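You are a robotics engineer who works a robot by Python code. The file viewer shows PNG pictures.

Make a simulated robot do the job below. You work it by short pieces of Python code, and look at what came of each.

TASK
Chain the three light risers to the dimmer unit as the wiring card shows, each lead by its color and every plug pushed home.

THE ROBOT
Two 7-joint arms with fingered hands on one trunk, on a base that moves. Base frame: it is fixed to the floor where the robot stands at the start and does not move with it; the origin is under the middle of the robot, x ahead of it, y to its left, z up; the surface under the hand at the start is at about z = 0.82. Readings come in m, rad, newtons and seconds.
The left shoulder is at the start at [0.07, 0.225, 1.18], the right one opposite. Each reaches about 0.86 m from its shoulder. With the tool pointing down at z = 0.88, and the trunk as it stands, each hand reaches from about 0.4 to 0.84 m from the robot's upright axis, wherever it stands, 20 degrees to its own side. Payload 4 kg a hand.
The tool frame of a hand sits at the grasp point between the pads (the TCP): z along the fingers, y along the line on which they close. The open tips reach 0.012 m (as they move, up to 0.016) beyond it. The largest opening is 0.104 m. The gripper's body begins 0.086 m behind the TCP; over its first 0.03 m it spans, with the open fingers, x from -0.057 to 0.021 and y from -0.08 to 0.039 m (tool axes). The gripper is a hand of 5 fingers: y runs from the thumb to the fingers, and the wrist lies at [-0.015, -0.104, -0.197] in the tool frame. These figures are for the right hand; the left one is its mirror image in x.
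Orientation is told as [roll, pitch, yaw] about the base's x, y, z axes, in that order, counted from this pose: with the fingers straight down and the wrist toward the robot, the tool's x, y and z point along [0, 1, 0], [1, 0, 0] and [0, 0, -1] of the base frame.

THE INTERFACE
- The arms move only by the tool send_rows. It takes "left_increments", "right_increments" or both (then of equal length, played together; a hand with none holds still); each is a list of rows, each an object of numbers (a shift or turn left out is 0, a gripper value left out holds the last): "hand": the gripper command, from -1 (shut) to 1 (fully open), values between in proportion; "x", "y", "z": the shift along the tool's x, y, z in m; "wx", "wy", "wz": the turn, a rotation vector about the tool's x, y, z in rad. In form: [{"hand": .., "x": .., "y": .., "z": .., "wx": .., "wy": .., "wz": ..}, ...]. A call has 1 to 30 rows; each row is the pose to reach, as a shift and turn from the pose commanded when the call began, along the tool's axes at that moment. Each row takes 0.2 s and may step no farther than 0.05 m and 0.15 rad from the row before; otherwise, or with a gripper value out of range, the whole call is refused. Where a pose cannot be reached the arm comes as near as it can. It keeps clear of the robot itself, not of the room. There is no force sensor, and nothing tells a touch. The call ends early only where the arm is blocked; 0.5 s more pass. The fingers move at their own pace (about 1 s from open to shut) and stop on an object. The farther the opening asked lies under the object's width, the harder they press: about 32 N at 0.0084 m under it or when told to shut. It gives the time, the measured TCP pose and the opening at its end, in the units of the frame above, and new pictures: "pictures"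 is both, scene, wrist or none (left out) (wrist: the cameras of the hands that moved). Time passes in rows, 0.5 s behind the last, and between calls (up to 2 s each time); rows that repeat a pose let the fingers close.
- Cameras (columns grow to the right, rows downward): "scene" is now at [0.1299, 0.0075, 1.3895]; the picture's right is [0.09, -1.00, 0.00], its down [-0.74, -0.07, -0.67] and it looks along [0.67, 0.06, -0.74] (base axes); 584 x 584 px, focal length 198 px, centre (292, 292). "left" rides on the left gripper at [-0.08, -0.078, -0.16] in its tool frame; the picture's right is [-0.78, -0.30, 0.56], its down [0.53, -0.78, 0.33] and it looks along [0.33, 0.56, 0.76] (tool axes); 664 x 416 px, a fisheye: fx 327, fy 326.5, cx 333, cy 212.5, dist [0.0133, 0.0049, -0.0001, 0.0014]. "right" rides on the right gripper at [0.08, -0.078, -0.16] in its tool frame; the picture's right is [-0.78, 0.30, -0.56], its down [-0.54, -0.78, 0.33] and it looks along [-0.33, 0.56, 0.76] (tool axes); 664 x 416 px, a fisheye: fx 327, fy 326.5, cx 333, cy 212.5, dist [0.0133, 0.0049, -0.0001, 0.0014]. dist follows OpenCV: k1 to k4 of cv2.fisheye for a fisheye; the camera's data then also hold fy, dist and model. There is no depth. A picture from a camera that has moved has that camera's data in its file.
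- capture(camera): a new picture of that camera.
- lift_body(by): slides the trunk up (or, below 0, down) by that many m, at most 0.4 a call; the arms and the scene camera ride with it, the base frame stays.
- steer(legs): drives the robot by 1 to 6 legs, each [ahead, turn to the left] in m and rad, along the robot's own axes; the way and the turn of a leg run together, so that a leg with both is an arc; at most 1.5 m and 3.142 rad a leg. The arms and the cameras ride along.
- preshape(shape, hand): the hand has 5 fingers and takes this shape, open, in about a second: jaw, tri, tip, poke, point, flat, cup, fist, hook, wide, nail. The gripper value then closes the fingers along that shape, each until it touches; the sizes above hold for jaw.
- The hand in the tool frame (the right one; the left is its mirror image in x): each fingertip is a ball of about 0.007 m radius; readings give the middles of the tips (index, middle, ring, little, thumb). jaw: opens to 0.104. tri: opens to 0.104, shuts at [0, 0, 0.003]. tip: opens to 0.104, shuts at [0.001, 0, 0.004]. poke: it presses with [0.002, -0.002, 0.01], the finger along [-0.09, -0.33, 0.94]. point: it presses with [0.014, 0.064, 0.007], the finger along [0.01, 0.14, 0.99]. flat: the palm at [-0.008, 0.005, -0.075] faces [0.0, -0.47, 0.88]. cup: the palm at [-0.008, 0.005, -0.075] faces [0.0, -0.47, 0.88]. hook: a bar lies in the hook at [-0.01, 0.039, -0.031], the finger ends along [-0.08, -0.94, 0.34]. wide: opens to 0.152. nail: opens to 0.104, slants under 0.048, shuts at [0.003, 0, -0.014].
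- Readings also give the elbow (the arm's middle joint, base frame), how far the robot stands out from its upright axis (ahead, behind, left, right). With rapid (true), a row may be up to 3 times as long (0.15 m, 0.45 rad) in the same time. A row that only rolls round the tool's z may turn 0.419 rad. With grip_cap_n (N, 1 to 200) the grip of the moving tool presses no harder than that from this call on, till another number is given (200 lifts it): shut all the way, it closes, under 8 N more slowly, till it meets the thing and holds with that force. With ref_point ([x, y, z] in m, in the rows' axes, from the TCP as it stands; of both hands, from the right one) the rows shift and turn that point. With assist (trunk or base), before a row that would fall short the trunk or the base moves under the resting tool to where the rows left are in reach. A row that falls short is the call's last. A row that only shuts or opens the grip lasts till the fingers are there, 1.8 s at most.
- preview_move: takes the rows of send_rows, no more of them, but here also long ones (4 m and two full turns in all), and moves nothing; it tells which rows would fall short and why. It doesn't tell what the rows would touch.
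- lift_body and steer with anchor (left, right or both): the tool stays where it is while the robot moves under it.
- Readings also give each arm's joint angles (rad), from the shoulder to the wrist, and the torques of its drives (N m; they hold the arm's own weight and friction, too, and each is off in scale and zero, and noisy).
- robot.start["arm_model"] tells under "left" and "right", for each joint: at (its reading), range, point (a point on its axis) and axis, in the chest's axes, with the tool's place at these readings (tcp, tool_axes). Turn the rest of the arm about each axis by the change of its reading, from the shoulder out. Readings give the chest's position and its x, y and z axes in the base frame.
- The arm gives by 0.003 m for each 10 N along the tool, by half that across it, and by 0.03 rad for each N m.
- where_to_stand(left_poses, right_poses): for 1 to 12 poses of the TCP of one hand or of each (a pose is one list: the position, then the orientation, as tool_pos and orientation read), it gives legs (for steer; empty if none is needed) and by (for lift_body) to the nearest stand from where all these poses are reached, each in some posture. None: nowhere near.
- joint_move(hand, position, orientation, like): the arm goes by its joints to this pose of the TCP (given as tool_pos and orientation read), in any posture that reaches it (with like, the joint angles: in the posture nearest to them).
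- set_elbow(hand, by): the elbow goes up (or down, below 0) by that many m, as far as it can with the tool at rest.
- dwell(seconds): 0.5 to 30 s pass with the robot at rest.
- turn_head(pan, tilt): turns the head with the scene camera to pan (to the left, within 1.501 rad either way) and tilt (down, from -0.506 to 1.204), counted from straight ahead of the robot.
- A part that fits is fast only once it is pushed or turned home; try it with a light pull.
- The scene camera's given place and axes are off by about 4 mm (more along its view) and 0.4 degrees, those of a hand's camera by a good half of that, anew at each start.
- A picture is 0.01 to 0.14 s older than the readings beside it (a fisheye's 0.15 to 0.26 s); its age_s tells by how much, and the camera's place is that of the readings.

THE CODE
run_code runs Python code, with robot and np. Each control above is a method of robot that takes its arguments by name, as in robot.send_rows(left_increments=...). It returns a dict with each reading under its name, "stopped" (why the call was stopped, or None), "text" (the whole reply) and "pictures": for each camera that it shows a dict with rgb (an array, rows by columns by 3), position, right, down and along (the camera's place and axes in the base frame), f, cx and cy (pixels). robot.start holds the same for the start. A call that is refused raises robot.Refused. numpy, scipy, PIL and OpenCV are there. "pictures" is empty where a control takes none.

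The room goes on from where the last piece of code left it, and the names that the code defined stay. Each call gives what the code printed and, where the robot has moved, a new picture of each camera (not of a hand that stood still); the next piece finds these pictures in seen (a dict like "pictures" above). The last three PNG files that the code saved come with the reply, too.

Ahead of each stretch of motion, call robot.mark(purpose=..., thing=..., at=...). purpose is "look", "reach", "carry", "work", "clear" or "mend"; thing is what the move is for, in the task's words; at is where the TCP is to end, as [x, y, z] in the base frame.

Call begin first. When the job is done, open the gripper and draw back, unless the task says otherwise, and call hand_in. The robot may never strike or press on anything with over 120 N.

Request:
begin()

```text
The code runs in /workdir/runs/start0.
time_s: 0.0
left_tool_pos: [0.5832, 0.2344, 1.1755]
left_orientation: [0.0, 0.0, -0.001]
left_width: 0.1035
left_shape: jaw
left_fingertips: [[-0.0063, 0.0579, 0.0038], [0.0107, 0.059, 0.0046], [0.0274, 0.0601, 0.0005], [0.0426, 0.0564, -0.0181], [-0.0005, -0.0593, 0.0028]]
left_joint angles: [1.412, 0.66, -0.684, 1.702, 0.974, -1.908, 0.654]
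left_joint torques: [15.88, 1.95, 3.39, -0.32, -0.62, 1.08, 0.12]
left_elbow: [0.3358, 0.4166, 1.1513]
right_tool_pos: [0.4915, -0.2011, 1.1195]
right_orientation: [-0.001, 0.001, -0.001]
right_width: 0.1033
right_shape: jaw
right_fingertips: [[0.0057, 0.0581, 0.0032], [-0.0106, 0.0599, 0.0035], [-0.0281, 0.0596, -0.0002], [-0.0432, 0.0569, -0.0193], [0.0007, -0.0589, 0.0019]]
right_joint angles: [1.545, 0.922, -1.051, 2.135, 1.218, -1.738, 1.079]
right_joint torques: [13.18, 1.42, 5.72, -0.98, -0.59, 0.31, -0.01]
right_elbow: [0.2845, -0.4764, 1.1845]
trunk travel left (down, up): [-0.675, 0.265]
robot x, y, heading: [0.001, -0.001, 0.002]
stands out: [0.659, 0.27, 0.498, 0.551]
chest position: [0.001, 0.0002, 1.1793]
chest axes: [[1.0, 0.0, -0.0002], [0.0, 1.0, 0.0], [0.0002, 0.0, 1.0]]
head pan, tilt: [0.094, 0.831]
at 0 s; pictures: scene, right, left
```

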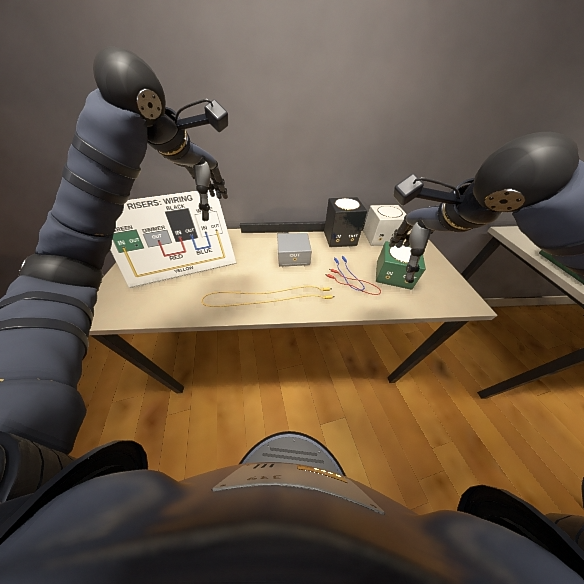

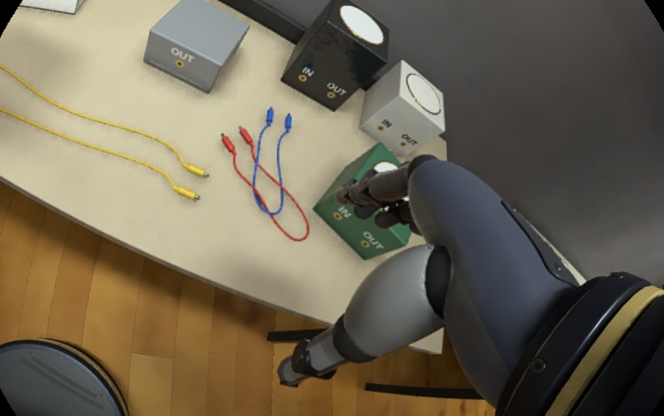

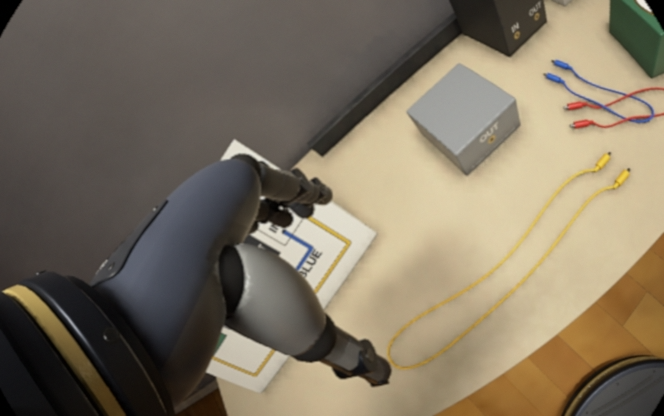

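```python
import numpy as np, cv2
from PIL import Image
print(robot.start.keys())
P=robot.start['pictures']
for k,v in P.items():
    print(k,{a:(b if a!='rgb' else b.shape) for a,b in v.items()})
def crop(img,x0,y0,x1,y1,s,name):
    c=img[y0:y1,x0:x1]
    c=cv2.resize(c,None,fx=s,fy=s,interpolation=cv2.INTER_CUBIC)
    Image.fromarray(c).save(name)
crop(P['scene']['rgb'],100,180,250,300,7,'card.png')
crop(P['scene']['rgb'],260,180,440,310,6,'things.png')
crop(P['right']['rgb'],130,0,470,270,4,'r.png')
print(robot.start['arm_model'])
print(robot.start['text'])
```

```text
dict_keys(['stopped', 'text', 'time_s', 'left_tool_pos', 'left_orientation', 'left_width', 'left_shape', 'left_fingertips', 'left_joint angles', 'left_joint torques', 'left_elbow', 'right_tool_pos', 'right_orientation', 'right_width', 'right_shape', 'right_fingertips', 'right_joint angles', 'right_joint torques', 'right_elbow', 'trunk travel left (down, up)', 'robot x, y, heading', 'stands out', 'chest position', 'chest axes', 'head pan, tilt', 'pictures', 'arm_model'])
scene {'position': array([0.1299, 0.0075, 1.3895]), 'right': array([ 0.0939, -0.9956,  0.    ]), 'down': array([-0.7351, -0.0693, -0.6744]), 'along': array([ 0.6715,  0.0633, -0.7383]), 'f': 197.5, 'cx': 292.0, 'cy': 292.0, 'age_s': 0.015, 'rgb': (584, 584, 3)}
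right {'position': array([ 0.4126, -0.1197,  1.2788]), 'right': array([ 0.2968, -0.7761,  0.5564]), 'down': array([-0.778 , -0.5344, -0.3305]), 'along': array([ 0.5538, -0.3348, -0.7624]), 'f': 327.0, 'cx': 333.0, 'cy': 212.5, 'fy': 326.5, 'dist': array([ 0.0133,  0.0049, -0.0001,  0.0014]), 'model': 'fisheye', 'age_s': 0.236, 'rgb': (416, 664, 3)}
left {'position': array([0.504 , 0.1538, 1.3344]), 'right': array([-0.2979, -0.7756, -0.5564]), 'down': array([-0.7776,  0.5352, -0.3298]), 'along': array([ 0.5536,  0.3344, -0.7626]), 'f': 327.0, 'cx': 333.0, 'cy': 212.5, 'fy': 326.5, 'dist': array([ 0.0133,  0.0049, -0.0001,  0.0014]), 'model': 'fisheye', 'age_s': 0.24, 'rgb': (416, 664, 3)}
{'left': {'at': [1.41232, 0.65939, -0.68487, 1.701, 0.97337, -1.90695, 0.65537], 'range': [[-1.15192, 2.96706], [-0.40143, 2.56563], [-2.56563, 2.56563], [0.03491, 2.51327], [-2.86234, 2.86234], [-2.00713, 2.00713], [-3.00197, 3.00197]], 'point': [[0.0698, 0.155, 0.0001], [0.0698, 0.225, 0.0001], [0.147, 0.2857, -0.0123], [0.3374, 0.4172, -0.027], [0.3938, 0.3709, 0.0432], [0.4779, 0.2497, 0.1937], [0.5111, 0.2497, 0.1498]], 'axis': [[0.0, -1.0, 0.0], [0.1577, 0.0, 0.9875], [-0.7805, -0.6126, 0.1246], [0.3688, -0.6122, -0.6994], [-0.3991, 0.5753, -0.714], [-0.4866, -0.7929, -0.3668], [-0.602, 0.0, 0.7985]], 'slides': [False, False, False, False, False, False, False], 'tcp': [0.5824, 0.2347, -0.0035], 'tool_axes': [[-0.0001, 1.0, 0.0], [1.0, 0.0001, 0.0002], [0.0002, 0.0, -1.0]]}, 'right': {'at': [1.54374, 0.92118, -1.04982, 2.13419, 1.21789, -1.7387, 1.07914], 'range': [[-1.15192, 2.96706], [-0.40143, 2.56563], [-2.56563, 2.56563], [0.03491, 2.51327], [-2.86234, 2.86234], [-2.00713, 2.00713], [-3.00197, 3.00197]], 'point': [[0.0698, -0.155, 0.0001], [0.0698, -0.225, 0.0001], [0.1296, -0.3038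, -0.0015], [0.2834, -0.4773, 0.0043], [0.3281, -0.399, 0.0502], [0.3855, -0.2158, 0.1374], [0.4186, -0.2158, 0.0935]], 'axis': [[0.0, -1.0, 0.0], [-0.0268, 0.0, -0.9996], [0.6046, -0.7963, -0.0162], [-0.373, -0.301, 0.8777], [0.2721, 0.8688, 0.4136], [0.7035, -0.4729, 0.5305], [0.6019, -0.0006, -0.7986]], 'slides': [False, False, False, False, False, False, False], 'tcp': [0.4899, -0.2009, -0.0599], 'tool_axes': [[0.0011, 1.0, 0.0001], [1.0, -0.0011, 0.0001], [0.0001, 0.0001, -1.0]]}}
time_s: 0.0
left_tool_pos: [0.5832, 0.2344, 1.1755]
left_orientation: [0.0, 0.0, -0.001]
left_width: 0.1035
left_shape: jaw
left_fingertips: [[-0.0063, 0.0579, 0.0038], [0.0107, 0.059, 0.0046], [0.0274, 0.0601, 0.0005], [0.0426, 0.0564, -0.0181], [-0.0005, -0.0593, 0.0028]]
left_joint angles: [1.412, 0.66, -0.684, 1.702, 0.974, -1.908, 0.654]
left_joint torques: [15.88, 1.95, 3.39, -0.32, -0.62, 1.08, 0.12]
left_elbow: [0.3358, 0.4166, 1.1513]
right_tool_pos: [0.4915, -0.2011, 1.1195]
right_orientation: [-0.001, 0.001, -0.001]
right_width: 0.1033
right_shape: jaw
right_fingertips: [[0.0057, 0.0581, 0.0032], [-0.0106, 0.0599, 0.0035], [-0.0281, 0.0596, -0.0002], [-0.0432, 0.0569, -0.0193], [0.0007, -0.0589, 0.0019]]
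right_joint angles: [1.545, 0.922, -1.051, 2.135, 1.218, -1.738, 1.079]
right_joint torques: [13.18, 1.42, 5.72, -0.98, -0.59, 0.31, -0.01]
right_elbow: [0.2845, -0.4764, 1.1845]
trunk travel left (down, up): [-0.675, 0.265]
robot x, y, heading: [0.001, -0.001, 0.002]
stands out: [0.659, 0.27, 0.498, 0.551]
chest position: [0.001, 0.0002, 1.1793]
chest axes: [[1.0, 0.0, -0.0002], [0.0, 1.0, 0.0], [0.0002, 0.0, 1.0]]
head pan, tilt: [0.094, 0.831]
at 0 s; pictures: card.png, things.png, r.png
```

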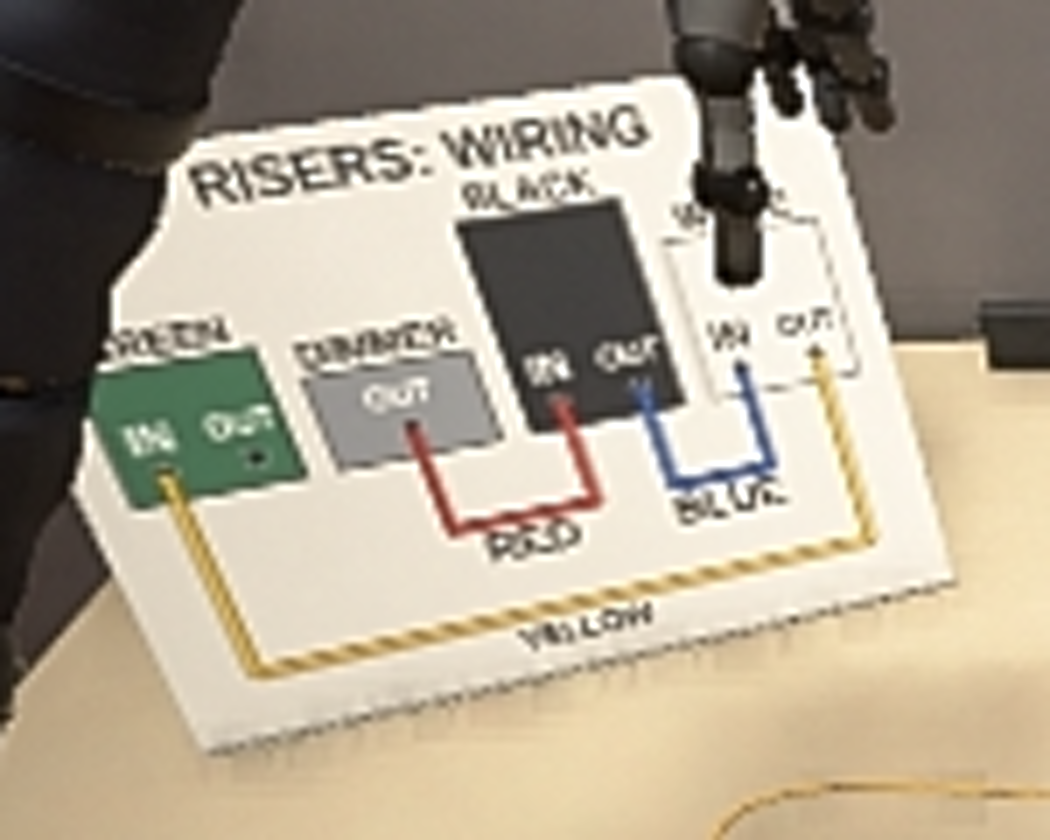

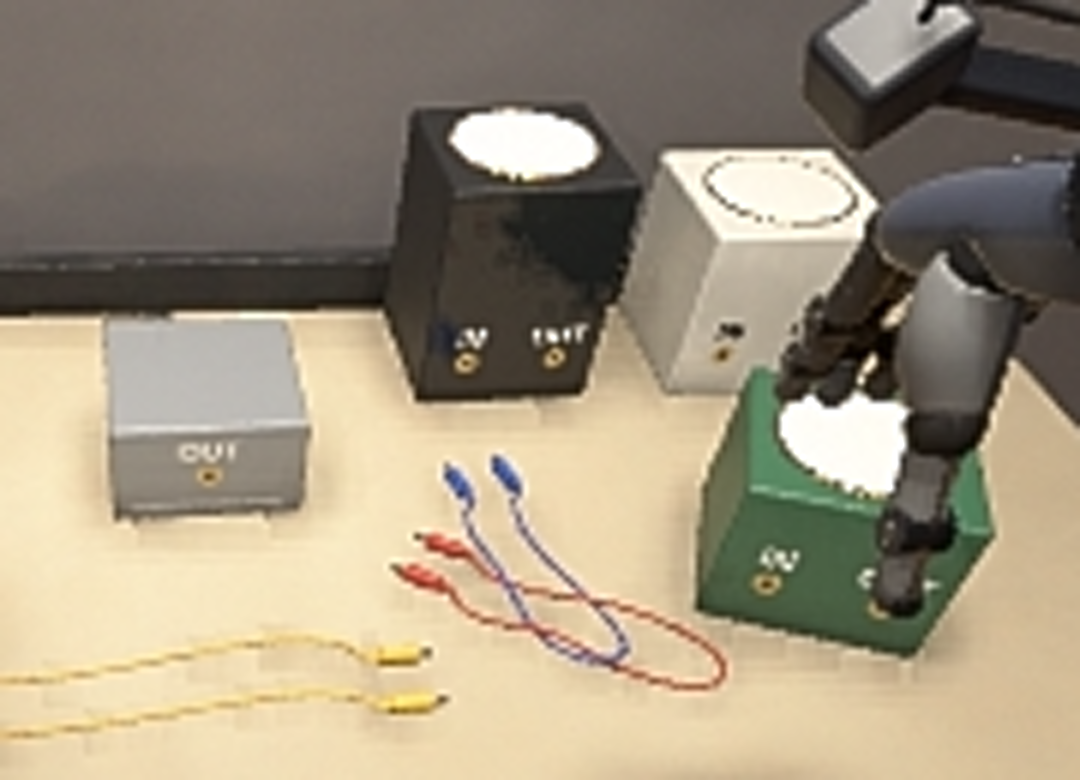

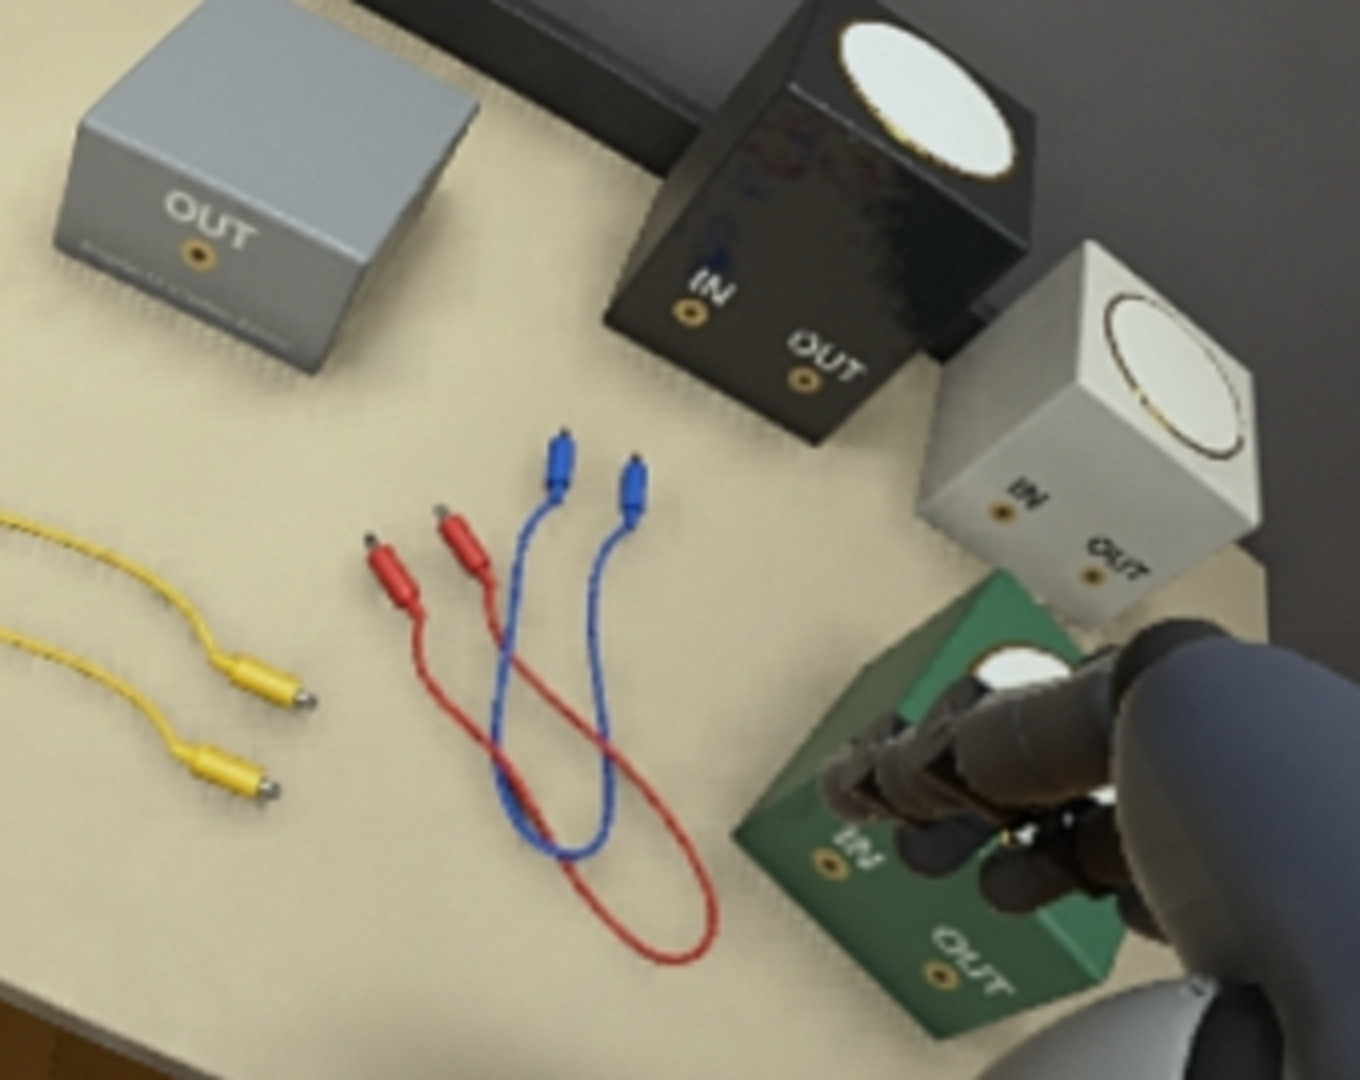

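```python
import numpy as np, cv2, pickle
from PIL import Image, ImageDraw
from scipy.spatial.transform import Rotation as Rot
from scipy.optimize import least_squares
def ray(c,u,v):
    if c.get('model')=='fisheye':
        x=(u-c['cx'])/c['f']; y=(v-c['cy'])/c['fy']
        td=np.hypot(x,y); k=c['dist']; th=td
        for _ in range(20):
            th=td/(1+k[0]*th**2+k[1]*th**4+k[2]*th**6+k[3]*th**8)
        s=np.sin(th)/max(td,1e-9)
        d=np.array([x*s,y*s,np.cos(th)])
    else:
        d=np.array([(u-c['cx'])/c['f'],(v-c['cy'])/c['f'],1.]); d/=np.linalg.norm(d)
    w=d[0]*c['right']+d[1]*c['down']+d[2]*c['along']
    return w/np.linalg.norm(w)
def proj(c,p):
    q=np.asarray(p,float)-c['position']
    x,y,z=q@c['right'],q@c['down'],q@c['along']
    if c.get('model')=='fisheye':
        r=np.hypot(x,y); th=np.arctan2(r,z); k=c['dist']
        td=th*(1+k[0]*th**2+k[1]*th**4+k[2]*th**6+k[3]*th**8)
        return np.array([c['cx']+c['f']*td*x/max(r,1e-12), c['cy']+c['fy']*td*y/max(r,1e-12)])
    return np.array([c['cx']+c['f']*x/z,c['cy']+c['f']*y/z])
def onz(c,u,v,z):
    d=ray(c,u,v); return c['position']+d*(z-c['position'][2])/d[2]
def tri(obs):
    A=np.zeros((3,3));b=np.zeros(3)
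    for c,(u,v) in obs:
        d=ray(c,u,v);M=np.eye(3)-np.outer(d,d);A+=M;b+=M@c['position']
    p=np.linalg.solve(A,b)
    return p,[np.round(proj(c,p)-np.array(uv),1) for c,uv in obs]
def zoom(c,x0,y0,x1,y1,s,name,pts=None,grid=10,gamma=1.0):
    img=c['rgb'] if isinstance(c,dict) else c
    x0=max(0,int(x0));y0=max(0,int(y0));x1=min(img.shape[1],int(x1));y1=min(img.shape[0],int(y1))
    cc=img[y0:y1,x0:x1]
    if gamma!=1: cc=(255*(cc/255.)**gamma).astype(np.uint8)
    cc=cv2.resize(cc,None,fx=s,fy=s,interpolation=cv2.INTER_CUBIC)
    im=Image.fromarray(cc);d=ImageDraw.Draw(im)
    if grid:
        for x in range((x0//grid+1)*grid,x1,grid):
            X=(x-x0+0.5)*s; d.line([X,0,X,8],fill=(255,0,255)); d.text((X-8,9),str(x),fill=(255,0,255))
            for y in range((y0//grid+1)*grid,y1,grid):
                Y=(y-y0+0.5)*s; d.ellipse([X-1,Y-1,X+1,Y+1],fill=(255,0,255))
        for y in range((y0//grid+1)*grid,y1,grid):
            Y=(y-y0+0.5)*s; d.line([0,Y,8,Y],fill=(255,0,255)); d.text((10,Y-5),str(y),fill=(255,0,255))
    if pts is not None:
        for u,v in pts:
            X=(u-x0+0.5)*s;Y=(v-y0+0.5)*s
            d.line([X-5,Y,X+5,Y],fill=(0,255,255));d.line([X,Y-5,X,Y+5],fill=(0,255,255))
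    if name: im.save(name)
    return im
S0,R0,L0=P['scene'],P['right'],P['left']
zoom(L0,400,0,664,200,5,'l.png')
zoom(R0,135,0,335,210,6,'r.png')
zoom(R0,300,0,460,270,5,'r2.png')
```

```text
at 0 s; pictures: l.png, r.png, r2.png
```

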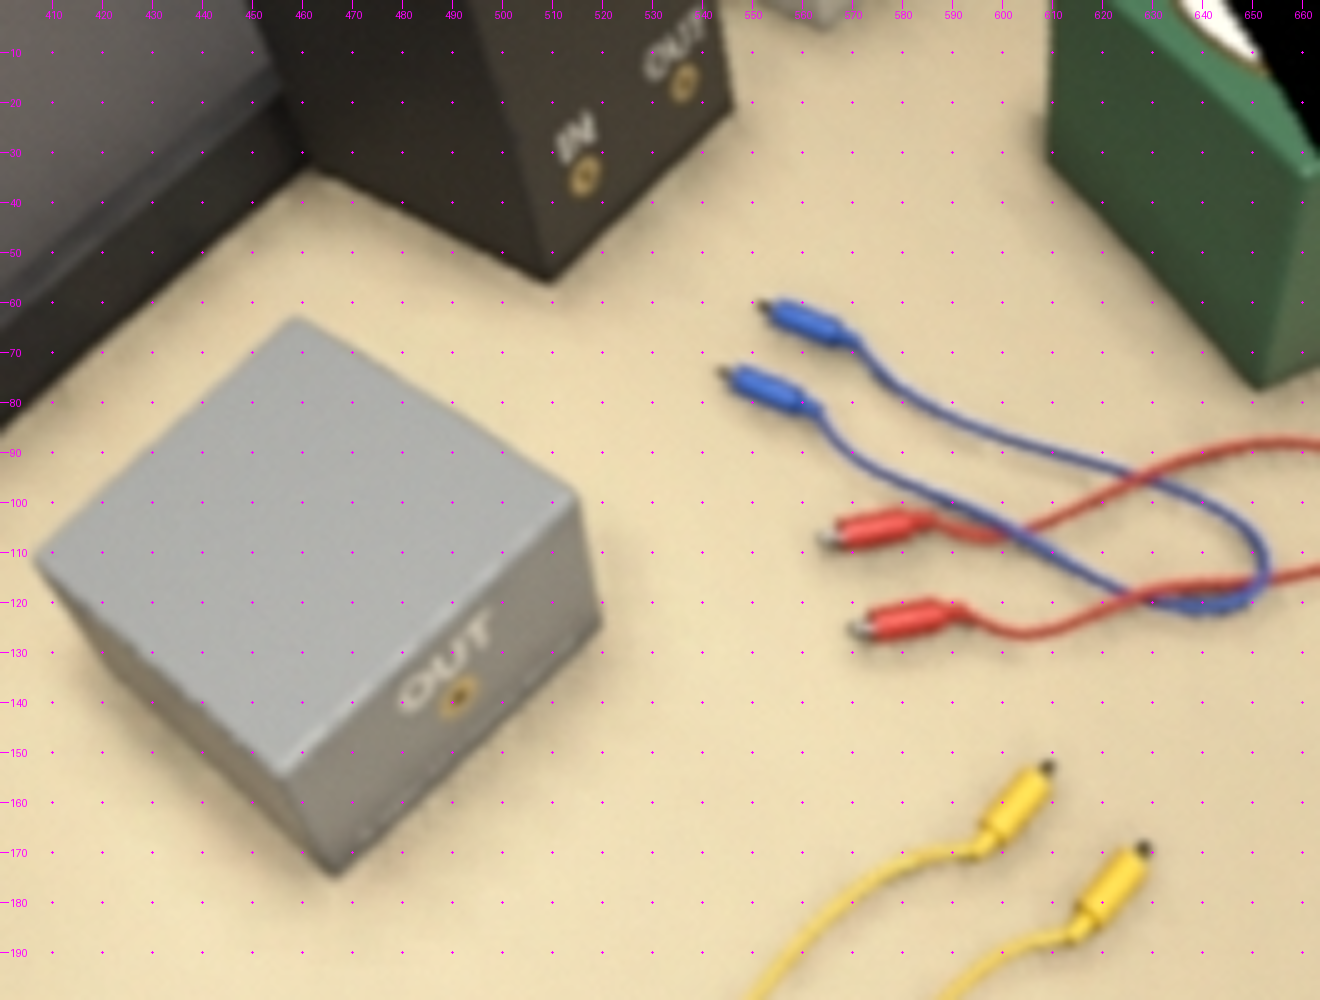

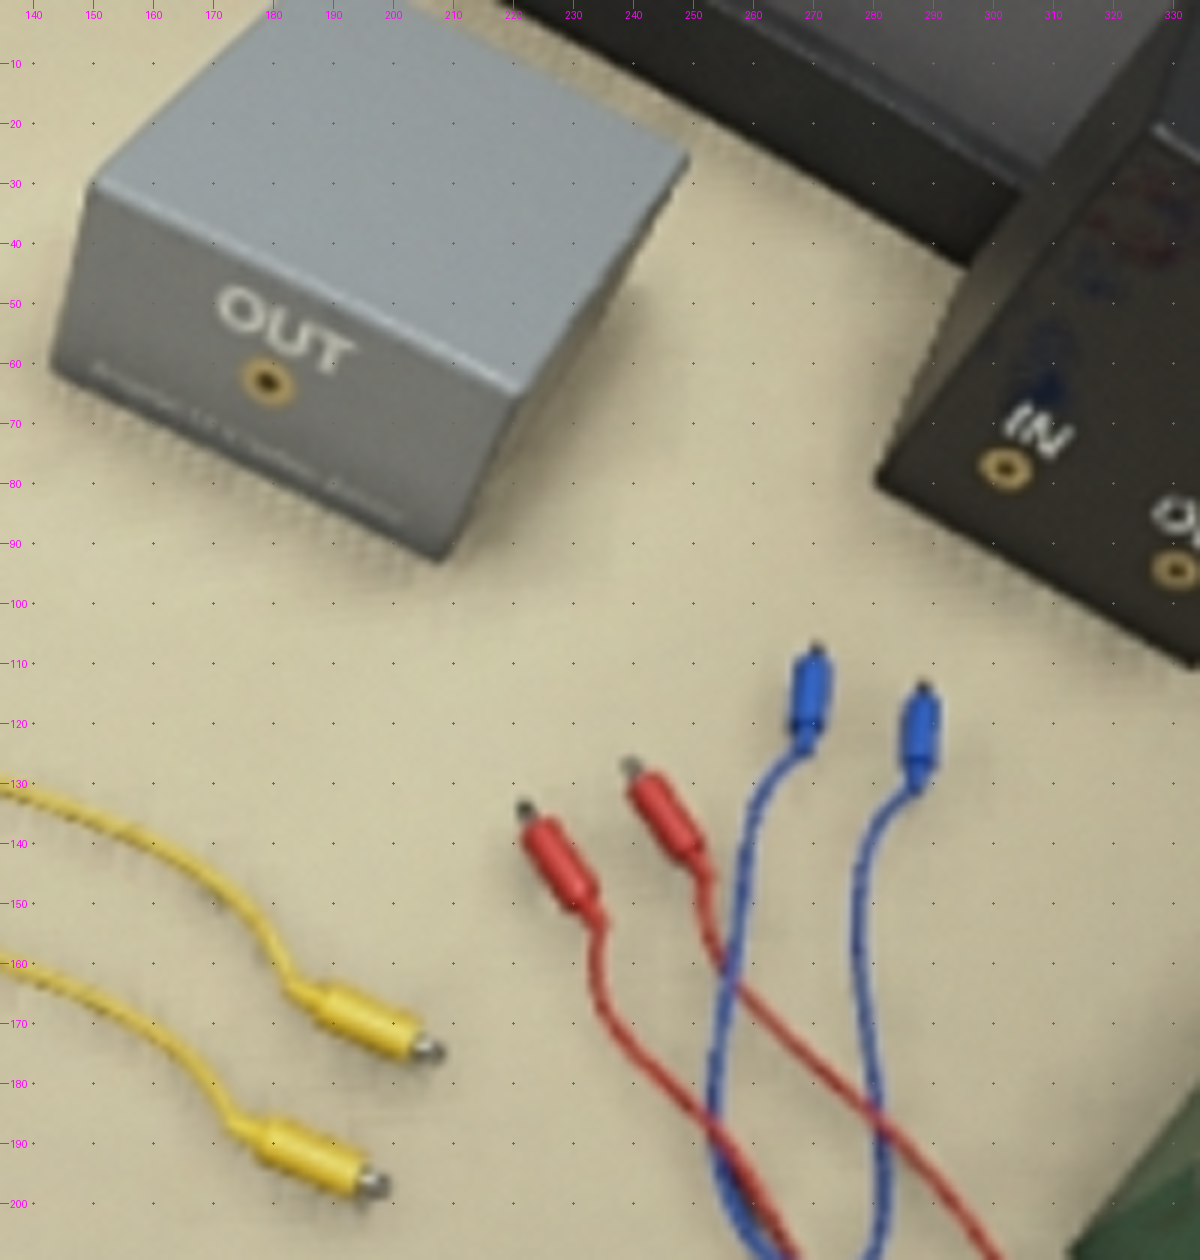

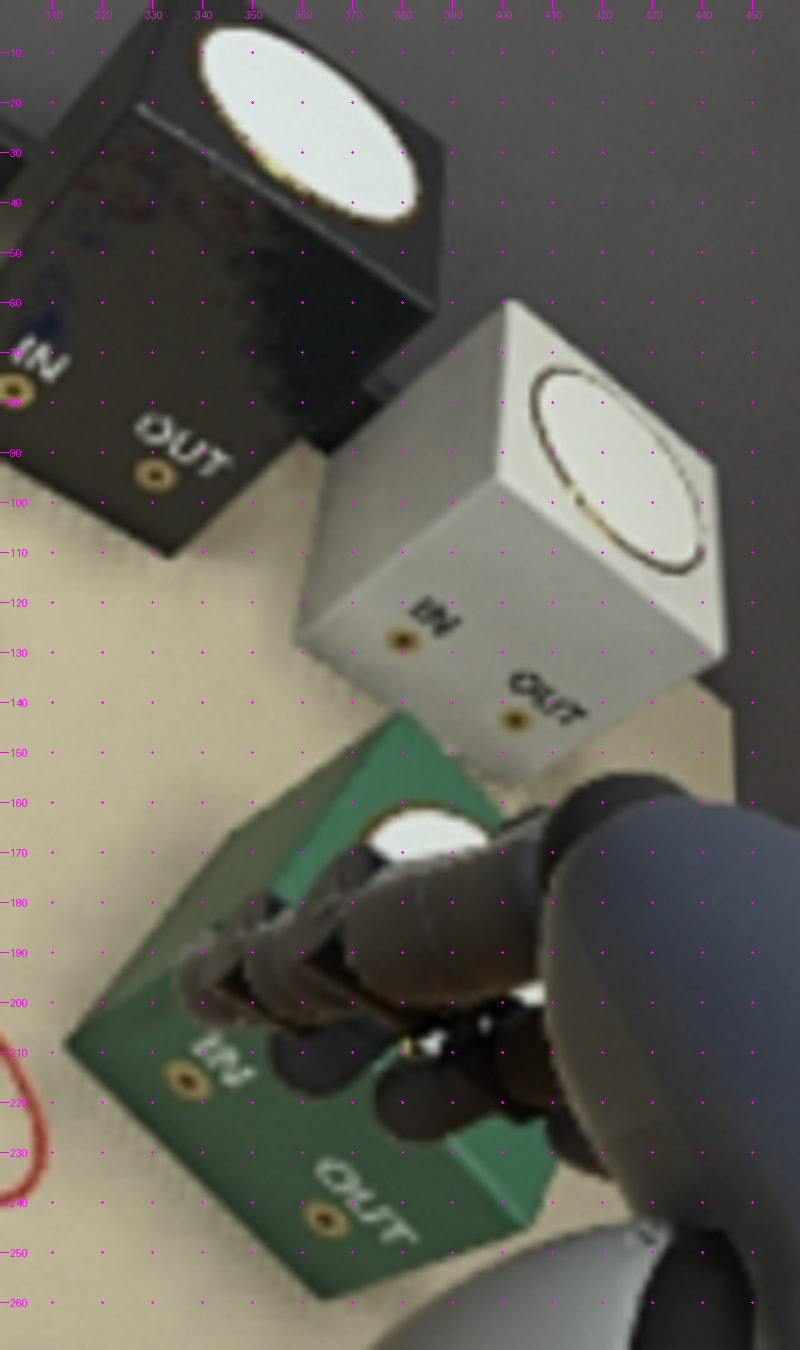

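```python
np.set_printoptions(precision=4,suppress=True)
F={
'dimOUT':[(R0,(179.1,63.0)),(L0,(491.2,139.0)),(S0,(294.2,258.7))],
'blkIN':[(R0,(302.1,77.5)),(L0,(516.4,34.7)),(S0,(337.2,239.8))],
'blkOUT':[(R0,(330.6,94.3)),(L0,(536.3,16.0)),(S0,(351.8,238.9))],
'dim_bfr':[(R0,(207.8,93.2)),(L0,(520,124.5))],
'dim_bfl':[(R0,(142.8,61)),(L0,(466.4,175.3))],
'dim_tfr':[(R0,(220.8,65)),(L0,(515,98.7))],
'dim_tfl':[(R0,(149.5,29.7)),(L0,(456,154.5))],
'dim_tbr':[(R0,(249.5,25.3)),(L0,(458.6,62.8))],
'blk_bfl':[(R0,(280.2,79.8)),(L0,(509.3,56.6))],
'blk_bfr':[(R0,(333.4,111)),(L0,(546.4,21.3))],
'grn_bfl':[(R0,(312,208)),(L0,(651.3,77.5))],
'grn_bbl':[(R0,(345.5,166)),(L0,(609,31.3))],
'b1tip':[(R0,(270.6,107.3)),(L0,(543.8,74.2))],
'b2tip':[(R0,(288.4,113.8)),(L0,(552,60.8))],
'b1tail':[(R0,(268.5,124.7)),(L0,(562.8,81.5))],
'b2tail':[(R0,(287,131)),(L0,(570.5,68))],
'r1tip':[(R0,(221.8,134.2)),(L0,(570.5,125.5))],
'r2tip':[(R0,(239.3,127)),(L0,(564.2,107.2))],
'r1tail':[(R0,(234.4,152.8)),(L0,(592.7,122))],
'r2tail':[(R0,(252,144.5)),(L0,(586,103.7))],
'y1tip':[(R0,(207.5,175)),(L0,(609.2,152.8))],
'y2tip':[(R0,(198.3,197.2)),(L0,(628.3,169))],
'y1tail':[(R0,(183,164.5)),(L0,(595,170))],
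'y2tail':[(R0,(173,186.8)),(L0,(614.2,186.5))],
}
W={}
for k,o in F.items():
    p,e=tri(o[:2]);W[k]=p
    print(k,p,e, (proj(S0,p)-o[2][1]) if len(o)>2 else '')
```

```text
dimOUT [0.7841 0.053  0.8683] [array([ 0.1, -0.1]), array([0. , 0.1])] [1.6624 1.6495]
blkIN [ 0.9417 -0.1337  0.8684] [array([ 0.4, -0.2]), array([0.1, 0.5])] [1.2906 1.6874]
blkOUT [ 0.9535 -0.2011  0.8694] [array([ 0.4, -0.2]), array([0.1, 0.5])] [1.132  1.7406]
dim_bfr [ 0.7965 -0.0129  0.8322] [array([ 0.2, -0.1]), array([0.1, 0.3])] 
dim_bfl [0.7741 0.1194 0.8319] [array([ 0.2, -0.1]), array([0.1, 0.2])] 
dim_tfr [ 0.7966 -0.0128  0.906 ] [array([ 0.1, -0.1]), array([0. , 0.1])] 
dim_tfl [0.7737 0.119  0.906 ] [array([ 0.2, -0.1]), array([0.1, 0.2])] 
dim_tbr [0.9307 0.0093 0.9043] [array([ 0.2, -0.1]), array([0.1, 0.2])] 
blk_bfl [ 0.9355 -0.1011  0.8342] [array([ 0.2, -0.1]), array([0.1, 0.3])] 
blk_bfr [ 0.9601 -0.2318  0.8332] [array([ 0.3, -0.2]), array([0.1, 0.4])] 
grn_bfl [ 0.7148 -0.2734  0.8407] [array([ 0.5, -0.3]), array([0.1, 0.6])] 
grn_bbl [ 0.8458 -0.3042  0.837 ] [array([ 0.7, -0.4]), array([0.2, 0.8])] 
b1tip [ 0.8521 -0.1194  0.8367] [array([ 0.1, -0.1]), array([0. , 0.1])] 
b2tip [ 0.8655 -0.1544  0.8376] [array([ 0.3, -0.2]), array([0.1, 0.3])] 
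b1tail [ 0.8161 -0.1354  0.8347] [array([ 0.5, -0.3]), array([0.1, 0.5])] 
b2tail [ 0.8303 -0.1703  0.8345] [array([ 0.5, -0.3]), array([0.1, 0.5])] 
r1tip [ 0.7364 -0.0795  0.8379] [array([ 0.2, -0.1]), array([0.1, 0.3])] 
r2tip [ 0.7706 -0.0958  0.8376] [array([ 0.5, -0.3]), array([0.1, 0.6])] 
r1tail [ 0.7172 -0.1142  0.8409] [array([-0.1,  0.1]), array([-0. , -0.2])] 
r2tail [ 0.7507 -0.1305  0.8418] [array([-0.1,  0.1]), array([-0. , -0.1])] 
y1tip [ 0.6594 -0.0993  0.8365] [array([ 0.2, -0.1]), array([0. , 0.2])] 
y2tip [ 0.6197 -0.1063  0.8372] [array([ 0.2, -0.1]), array([0. , 0.2])] 
y1tail [ 0.6509 -0.0593  0.8368] [array([ 0.3, -0.2]), array([0.1, 0.3])] 
y2tail [ 0.6114 -0.067   0.8376] [array([ 0.3, -0.2]), array([0.1, 0.4])]
at 0 s; pictures: none, as the robot has not moved
```

```python
zs=0.868; zt=0.831
for k,uv,z in [('whIN',(380,127.5),zs),('whOUT',(402.6,143.6),zs),('grIN',(337,216),zs),('grOUT',(364.7,243.6),zs),('wh_bfl',(358,127.5),zt),('wh_bfr',(401,158),zt),('gr_bfl',(312,208),zt),('gr_bfr',(364,259.7),zt),('gr_bbl',(345.5,166),zt)]:
    W[k]=onz(R0,*uv,z);print(k,W[k],proj(S0,W[k]))
def height(c,xy,uv):
    zz=np.linspace(0.8,1.1,601);e=[np.linalg.norm(proj(c,[xy[0],xy[1],z])-uv) for z in zz];i=np.argmin(e);return zz[i],e[i]
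print('white h',height(R0,W['wh_bfl'],(398.8,95)),height(R0,W['wh_bfr'],(444.5,131)))
print('black h',height(R0,W['blk_bfl'],(326.5,20.5)),height(R0,W['blk_bfr'],(386.5,62)))
print('green h',height(R0,W['gr_bbl'],(380,141)),height(R0,W['gr_bfr'],(405,245.5)))
for uv in [(90,333),(495,316),(437,231),(300,324)]: print(uv,onz(S0,uv[0]+1.4,uv[1]+1.7,zt))
for uv in [(0,178),(441,350),(200,275),(445,141)]: print(uv,onz(R0,*uv,zt))
zoom(S0,60,170,584,420,2.5,'s.png',grid=20)
zoom(S0,310,185,440,300,9,'s2.png')
```

```text
whIN [ 0.9725 -0.3325  0.868 ] [380.7565 240.1207]
whOUT [ 0.9818 -0.4006  0.868 ] [395.1264 239.7735]
grIN [ 0.7097 -0.3091  0.868 ] [388.785  278.2294]
grOUT [ 0.6948 -0.3761  0.868 ] [408.0666 282.1339]
wh_bfl [ 0.9696 -0.2994  0.831 ] [371.3462 246.7247]
wh_bfr [ 0.9841 -0.4312  0.831 ] [398.5554 246.4718]
gr_bfl [ 0.7204 -0.2763  0.831 ] [376.4022 282.5765]
gr_bfr [ 0.6897 -0.4077  0.831 ] [412.7686 290.4252]
gr_bbl [ 0.8496 -0.3057  0.831 ] [377.5518 262.5312]
white h (np.float64(0.9630000000000001), np.float64(0.5684373469709295)) (np.float64(0.9670000000000001), np.float64(0.3790953446136042))
black h (np.float64(1.0050000000000001), np.float64(0.35711875628473516)) (np.float64(1.0045000000000002), np.float64(0.48961593226263467))
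green h (np.float64(0.9355000000000001), np.float64(0.23618904274498506)) (np.float64(0.935), np.float64(0.5501799394316024))
(90, 333) [0.3934 0.6768 0.831 ]
(495, 316) [ 0.5849 -0.6524  0.831 ]
(437, 231) [ 1.1325 -0.6741  0.831 ]
(300, 324) [0.4902 0.0102 0.831 ]
(0, 178) [0.4739 0.154  0.831 ]
(441, 350) [ 0.6014 -0.663   0.831 ]
(200, 275) [ 0.5234 -0.1642  0.831 ]
(445, 141) [ 1.1898 -0.5742  0.831 ]
at 0 s; pictures: s.png, s2.png
```

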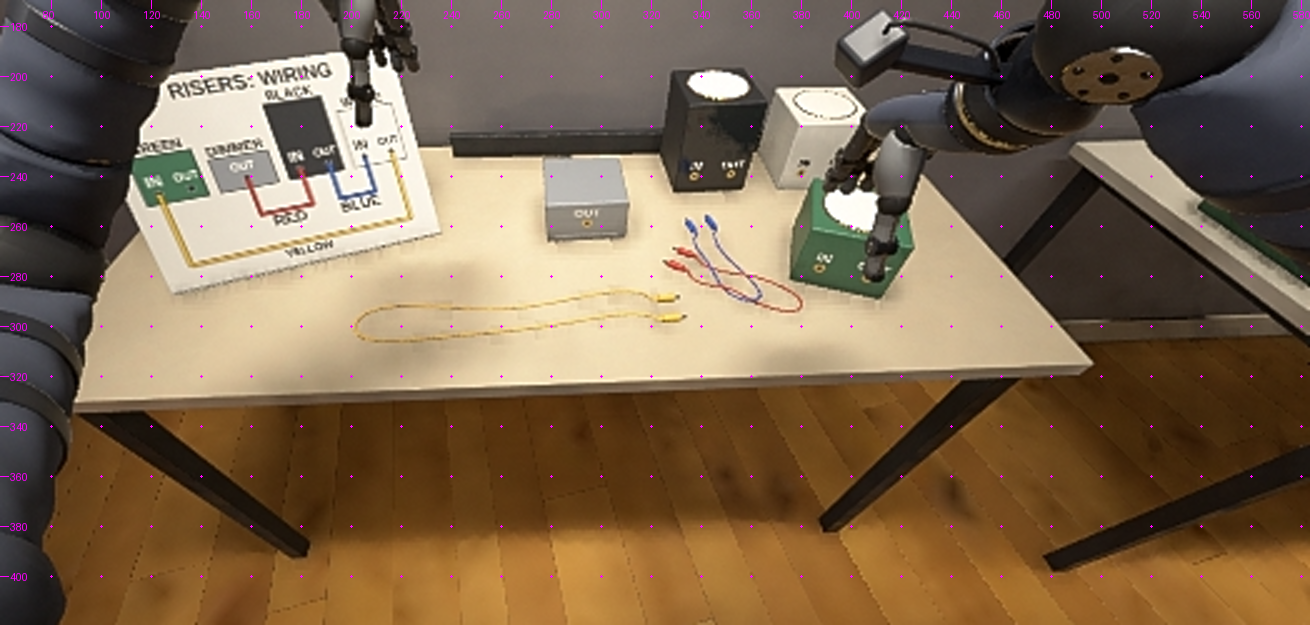

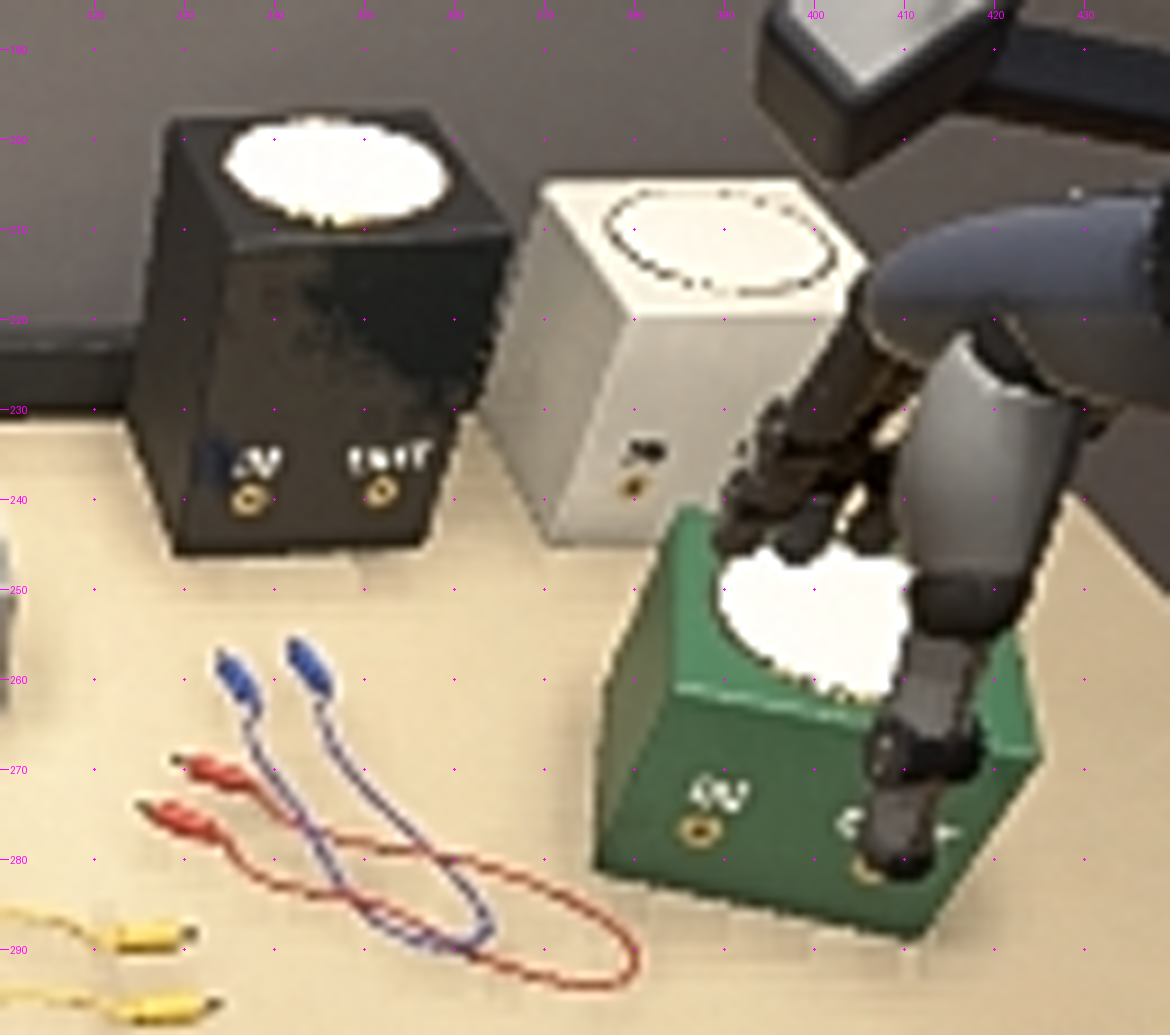

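```python
AM=robot.start['arm_model']
def fk(side,q,full=False):
    m=AM[side];R=np.eye(3);t=np.zeros(3);pts=[];axs=[]
    for i in range(7):
        a=np.array(m['axis'][i]);a=a/np.linalg.norm(a);p=np.array(m['point'][i])
        pts.append(R@p+t);axs.append(R@a)
        th=q[i]-m['at'][i]
        K=np.array([[0,-a[2],a[1]],[a[2],0,-a[0]],[-a[1],a[0],0]])
        Ri=np.eye(3)+np.sin(th)*K+(1-np.cos(th))*K@K
        t=t+R@(p-Ri@p);R=R@Ri
    pos=R@np.array(m['tcp'])+t;Rt=R@np.array(m['tool_axes']).T
    if full: return pos,Rt,np.array(pts),np.array(axs)
    return pos,Rt
def Rz(a): return Rot.from_euler('z',a).as_matrix()
RB=np.array([[0,1,0],[1,0,0],[0,0,-1.]]).T
def ori2R(o): return Rot.from_euler('xyz',o).as_matrix()@RB
def R2ori(R): return Rot.from_matrix(R@RB.T).as_euler('xyz')
UP=np.array([0,0,1.])
def gripR(side,psi,a,rho=0):
    psi,a,rho=np.radians([psi,a,rho])
    d=np.array([np.cos(psi),np.sin(psi),0]);s=1 if side=='right' else -1
    x=s*(d*np.cos(a)+UP*np.sin(a));z=d*np.sin(a)-UP*np.cos(a);y=np.cross(z,x)
    R=np.c_[x,y,z]
    return Rot.from_rotvec(d*rho*s).as_matrix()@R
def ik(side,p,R,stand,q0,iters=60,center=0.05):
    x,y,h,z=stand
    pc=Rz(-h)@(np.array(p)-np.array([x,y,z]));Rc=Rz(-h)@R
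    rg=np.array(AM[side]['range']);mid=rg.mean(1);hw=(rg[:,1]-rg[:,0])/2
    q=np.array(q0,float)
    for it in range(iters):
        pos,Rt,pts,axs=fk(side,q,True)
        e=np.r_[pc-pos,0.3*Rot.from_matrix(Rc@Rt.T).as_rotvec()]
        J=np.vstack([np.cross(axs,pos-pts).T,0.3*axs.T])
        Ji=J.T@np.linalg.inv(J@J.T+1e-4*np.eye(6))
        u=(q-mid)/hw
        dq=Ji@e+(np.eye(7)-Ji@J)@(-center*8*u**7/hw)*(it<iters-8)
        n=np.abs(dq).max()
        if n>0.3:dq*=0.3/n
        q=np.clip(q+dq,rg[:,0],rg[:,1])
    pos,Rt,pts,axs=fk(side,q,True)
    err=np.linalg.norm(np.r_[pc-pos,0.3*Rot.from_matrix(Rc@Rt.T).as_rotvec()])
    marg=np.minimum(q-rg[:,0],rg[:,1]-q).min()
    return q,err,marg,Rz(h)@pts[3]+np.array([x,y,z])
q0R=np.array(AM['right']['at']);q0L=np.array(AM['left']['at'])
def dvec(psi): return np.array([np.cos(np.radians(psi)),np.sin(np.radians(psi)),0])
T={'b1':((W['b1tip']+W['b1tail'])/2,24),'r1':((W['r1tip']+W['r1tail'])/2,61),'y1':((W['y1tip']+W['y1tail'])/2,-78),'y2':((W['y2tip']+W['y2tail'])/2,-78),
'dim':(W['dimOUT']-0.013*dvec(10),10),'bIN':(W['blkIN']-0.013*dvec(10),10),'wIN':(W['whIN']-0.013*dvec(7),7),'wOUT':(W['whOUT']-0.013*dvec(7),7),'gIN':(W['grIN']-0.013*dvec(-13),-13)}
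for stand in [(0.28,0,0,1.18),(0.28,0.0,-0.3,1.18),(0.30,0,-0.3,1.28)]:
  print(stand)
  for side,q0 in (('right',q0R),):
    for k,(p,psi) in T.items():
        q,e,m,el=ik(side,p,gripR(side,psi,30),stand,q0)
        print(' ',side,k,np.round(q,2),round(e,3),round(m,2),np.round(el,2))
```

```text
(0.28, 0, 0, 1.18)
  right b1 [ 0.7   0.45 -1.12  1.87  0.01 -1.81  2.3 ] 0.0 0.19 [ 0.55 -0.35  0.95]
  right r1 [ 0.62  0.78 -1.25  2.28  0.06 -1.44  2.05] 0.0 0.23 [ 0.5  -0.44  0.98]
  right y1 [ 0.28 -0.4  -0.08  1.51 -1.6  -2.01  2.68] 0.263 0.0 [ 0.45 -0.09  0.89]
  right y2 [ 0.13 -0.4  -0.18  1.64 -1.64 -2.01  2.64] 0.258 0.0 [ 0.41 -0.09  0.88]
  right dim [ 1.18 -0.09 -1.65  1.55  0.62 -2.01  3.  ] 0.054 0.0 [ 0.65 -0.18  1.05]
  right bIN [ 0.99  0.3  -1.17  1.45  0.18 -1.82  2.43] 0.0 0.18 [ 0.62 -0.31  1.01]
  right wIN [ 0.95  0.66 -1.06  1.43  0.28 -1.54  2.27] 0.0 0.47 [ 0.58 -0.41  1.03]
  right wOUT [ 0.96  0.76 -1.04  1.35  0.34 -1.4   2.19] 0.0 0.61 [ 0.56 -0.44  1.04]
  right gIN [ 0.82  0.91 -1.31  2.3   0.45 -2.01  3.  ] 0.088 0.0 [ 0.51 -0.47  1.04]
(0.28, 0.0, -0.3, 1.18)
  right b1 [ 0.84  0.12 -1.28  1.6   0.03 -1.68  2.22] 0.0 0.33 [ 0.51 -0.33  0.96]
  right r1 [ 0.78  0.46 -1.37  2.07  0.15 -1.35  1.89] 0.0 0.44 [ 0.45 -0.42  0.97]
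  right y1 [ 0.26 -0.4  -0.33  1.26 -1.41 -2.01  2.77] 0.267 0.0 [ 0.41 -0.14  0.89]
  right y2 [ 0.1  -0.4  -0.41  1.41 -1.5  -2.01  2.71] 0.252 0.0 [ 0.37 -0.12  0.88]
  right dim [ 0.98 -0.4  -1.54  1.27  0.23 -2.01  2.7 ] 0.011 0.0 [ 0.56 -0.17  1.02]
  right bIN [ 1.1  -0.11 -1.33  1.07  0.22 -1.62  2.37] 0.0 0.29 [ 0.58 -0.27  1.04]
  right wIN [ 1.1   0.19 -1.16  1.04  0.23 -1.4   2.15] 0.0 0.59 [ 0.55 -0.36  1.04]
  right wOUT [ 1.12  0.25 -1.14  0.94  0.28 -1.26  2.05] 0.0 0.65 [ 0.54 -0.38  1.05]
  right gIN [ 1.14  0.55 -1.61  2.05  0.55 -2.01  3.  ] 0.038 0.0 [ 0.49 -0.46  1.06]
(0.3, 0, -0.3, 1.28)
  right b1 [ 0.58  0.09 -1.19  1.45 -0.23 -1.47  2.2 ] 0.0 0.49 [ 0.47 -0.3   1.01]
  right r1 [ 0.53  0.46 -1.36  1.9  -0.09 -1.14  1.88] 0.0 0.61 [ 0.41 -0.4   1.02]
  right y1 [ 0.21 -0.4  -0.31  1.06 -1.1  -2.01  3.  ] 0.193 0.0 [ 0.42 -0.13  0.99]
  right y2 [ 0.04 -0.4  -0.39  1.23 -1.16 -2.01  3.  ] 0.171 0.0 [ 0.37 -0.12  0.98]
  right dim [ 0.51 -0.4  -1.33  1.13 -0.4  -1.84  2.49] 0.013 0.0 [ 0.49 -0.14  1.02]
  right bIN [ 0.88 -0.15 -1.26  0.95 -0.02 -1.47  2.39] 0.0 0.25 [ 0.56 -0.25  1.08]
  right wIN [ 0.92  0.14 -1.11  0.92  0.05 -1.24  2.21] 0.0 0.54 [ 0.55 -0.34  1.09]
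  right wOUT [ 0.96  0.2  -1.1   0.81  0.12 -1.09  2.13] 0.0 0.61 [ 0.55 -0.36  1.1 ]
  right gIN [ 0.04  0.09 -0.56  1.91 -0.72 -1.74  2.05] 0.0 0.26 [ 0.32 -0.26  0.95]
at 0 s; pictures: none, as the robot has not moved
```

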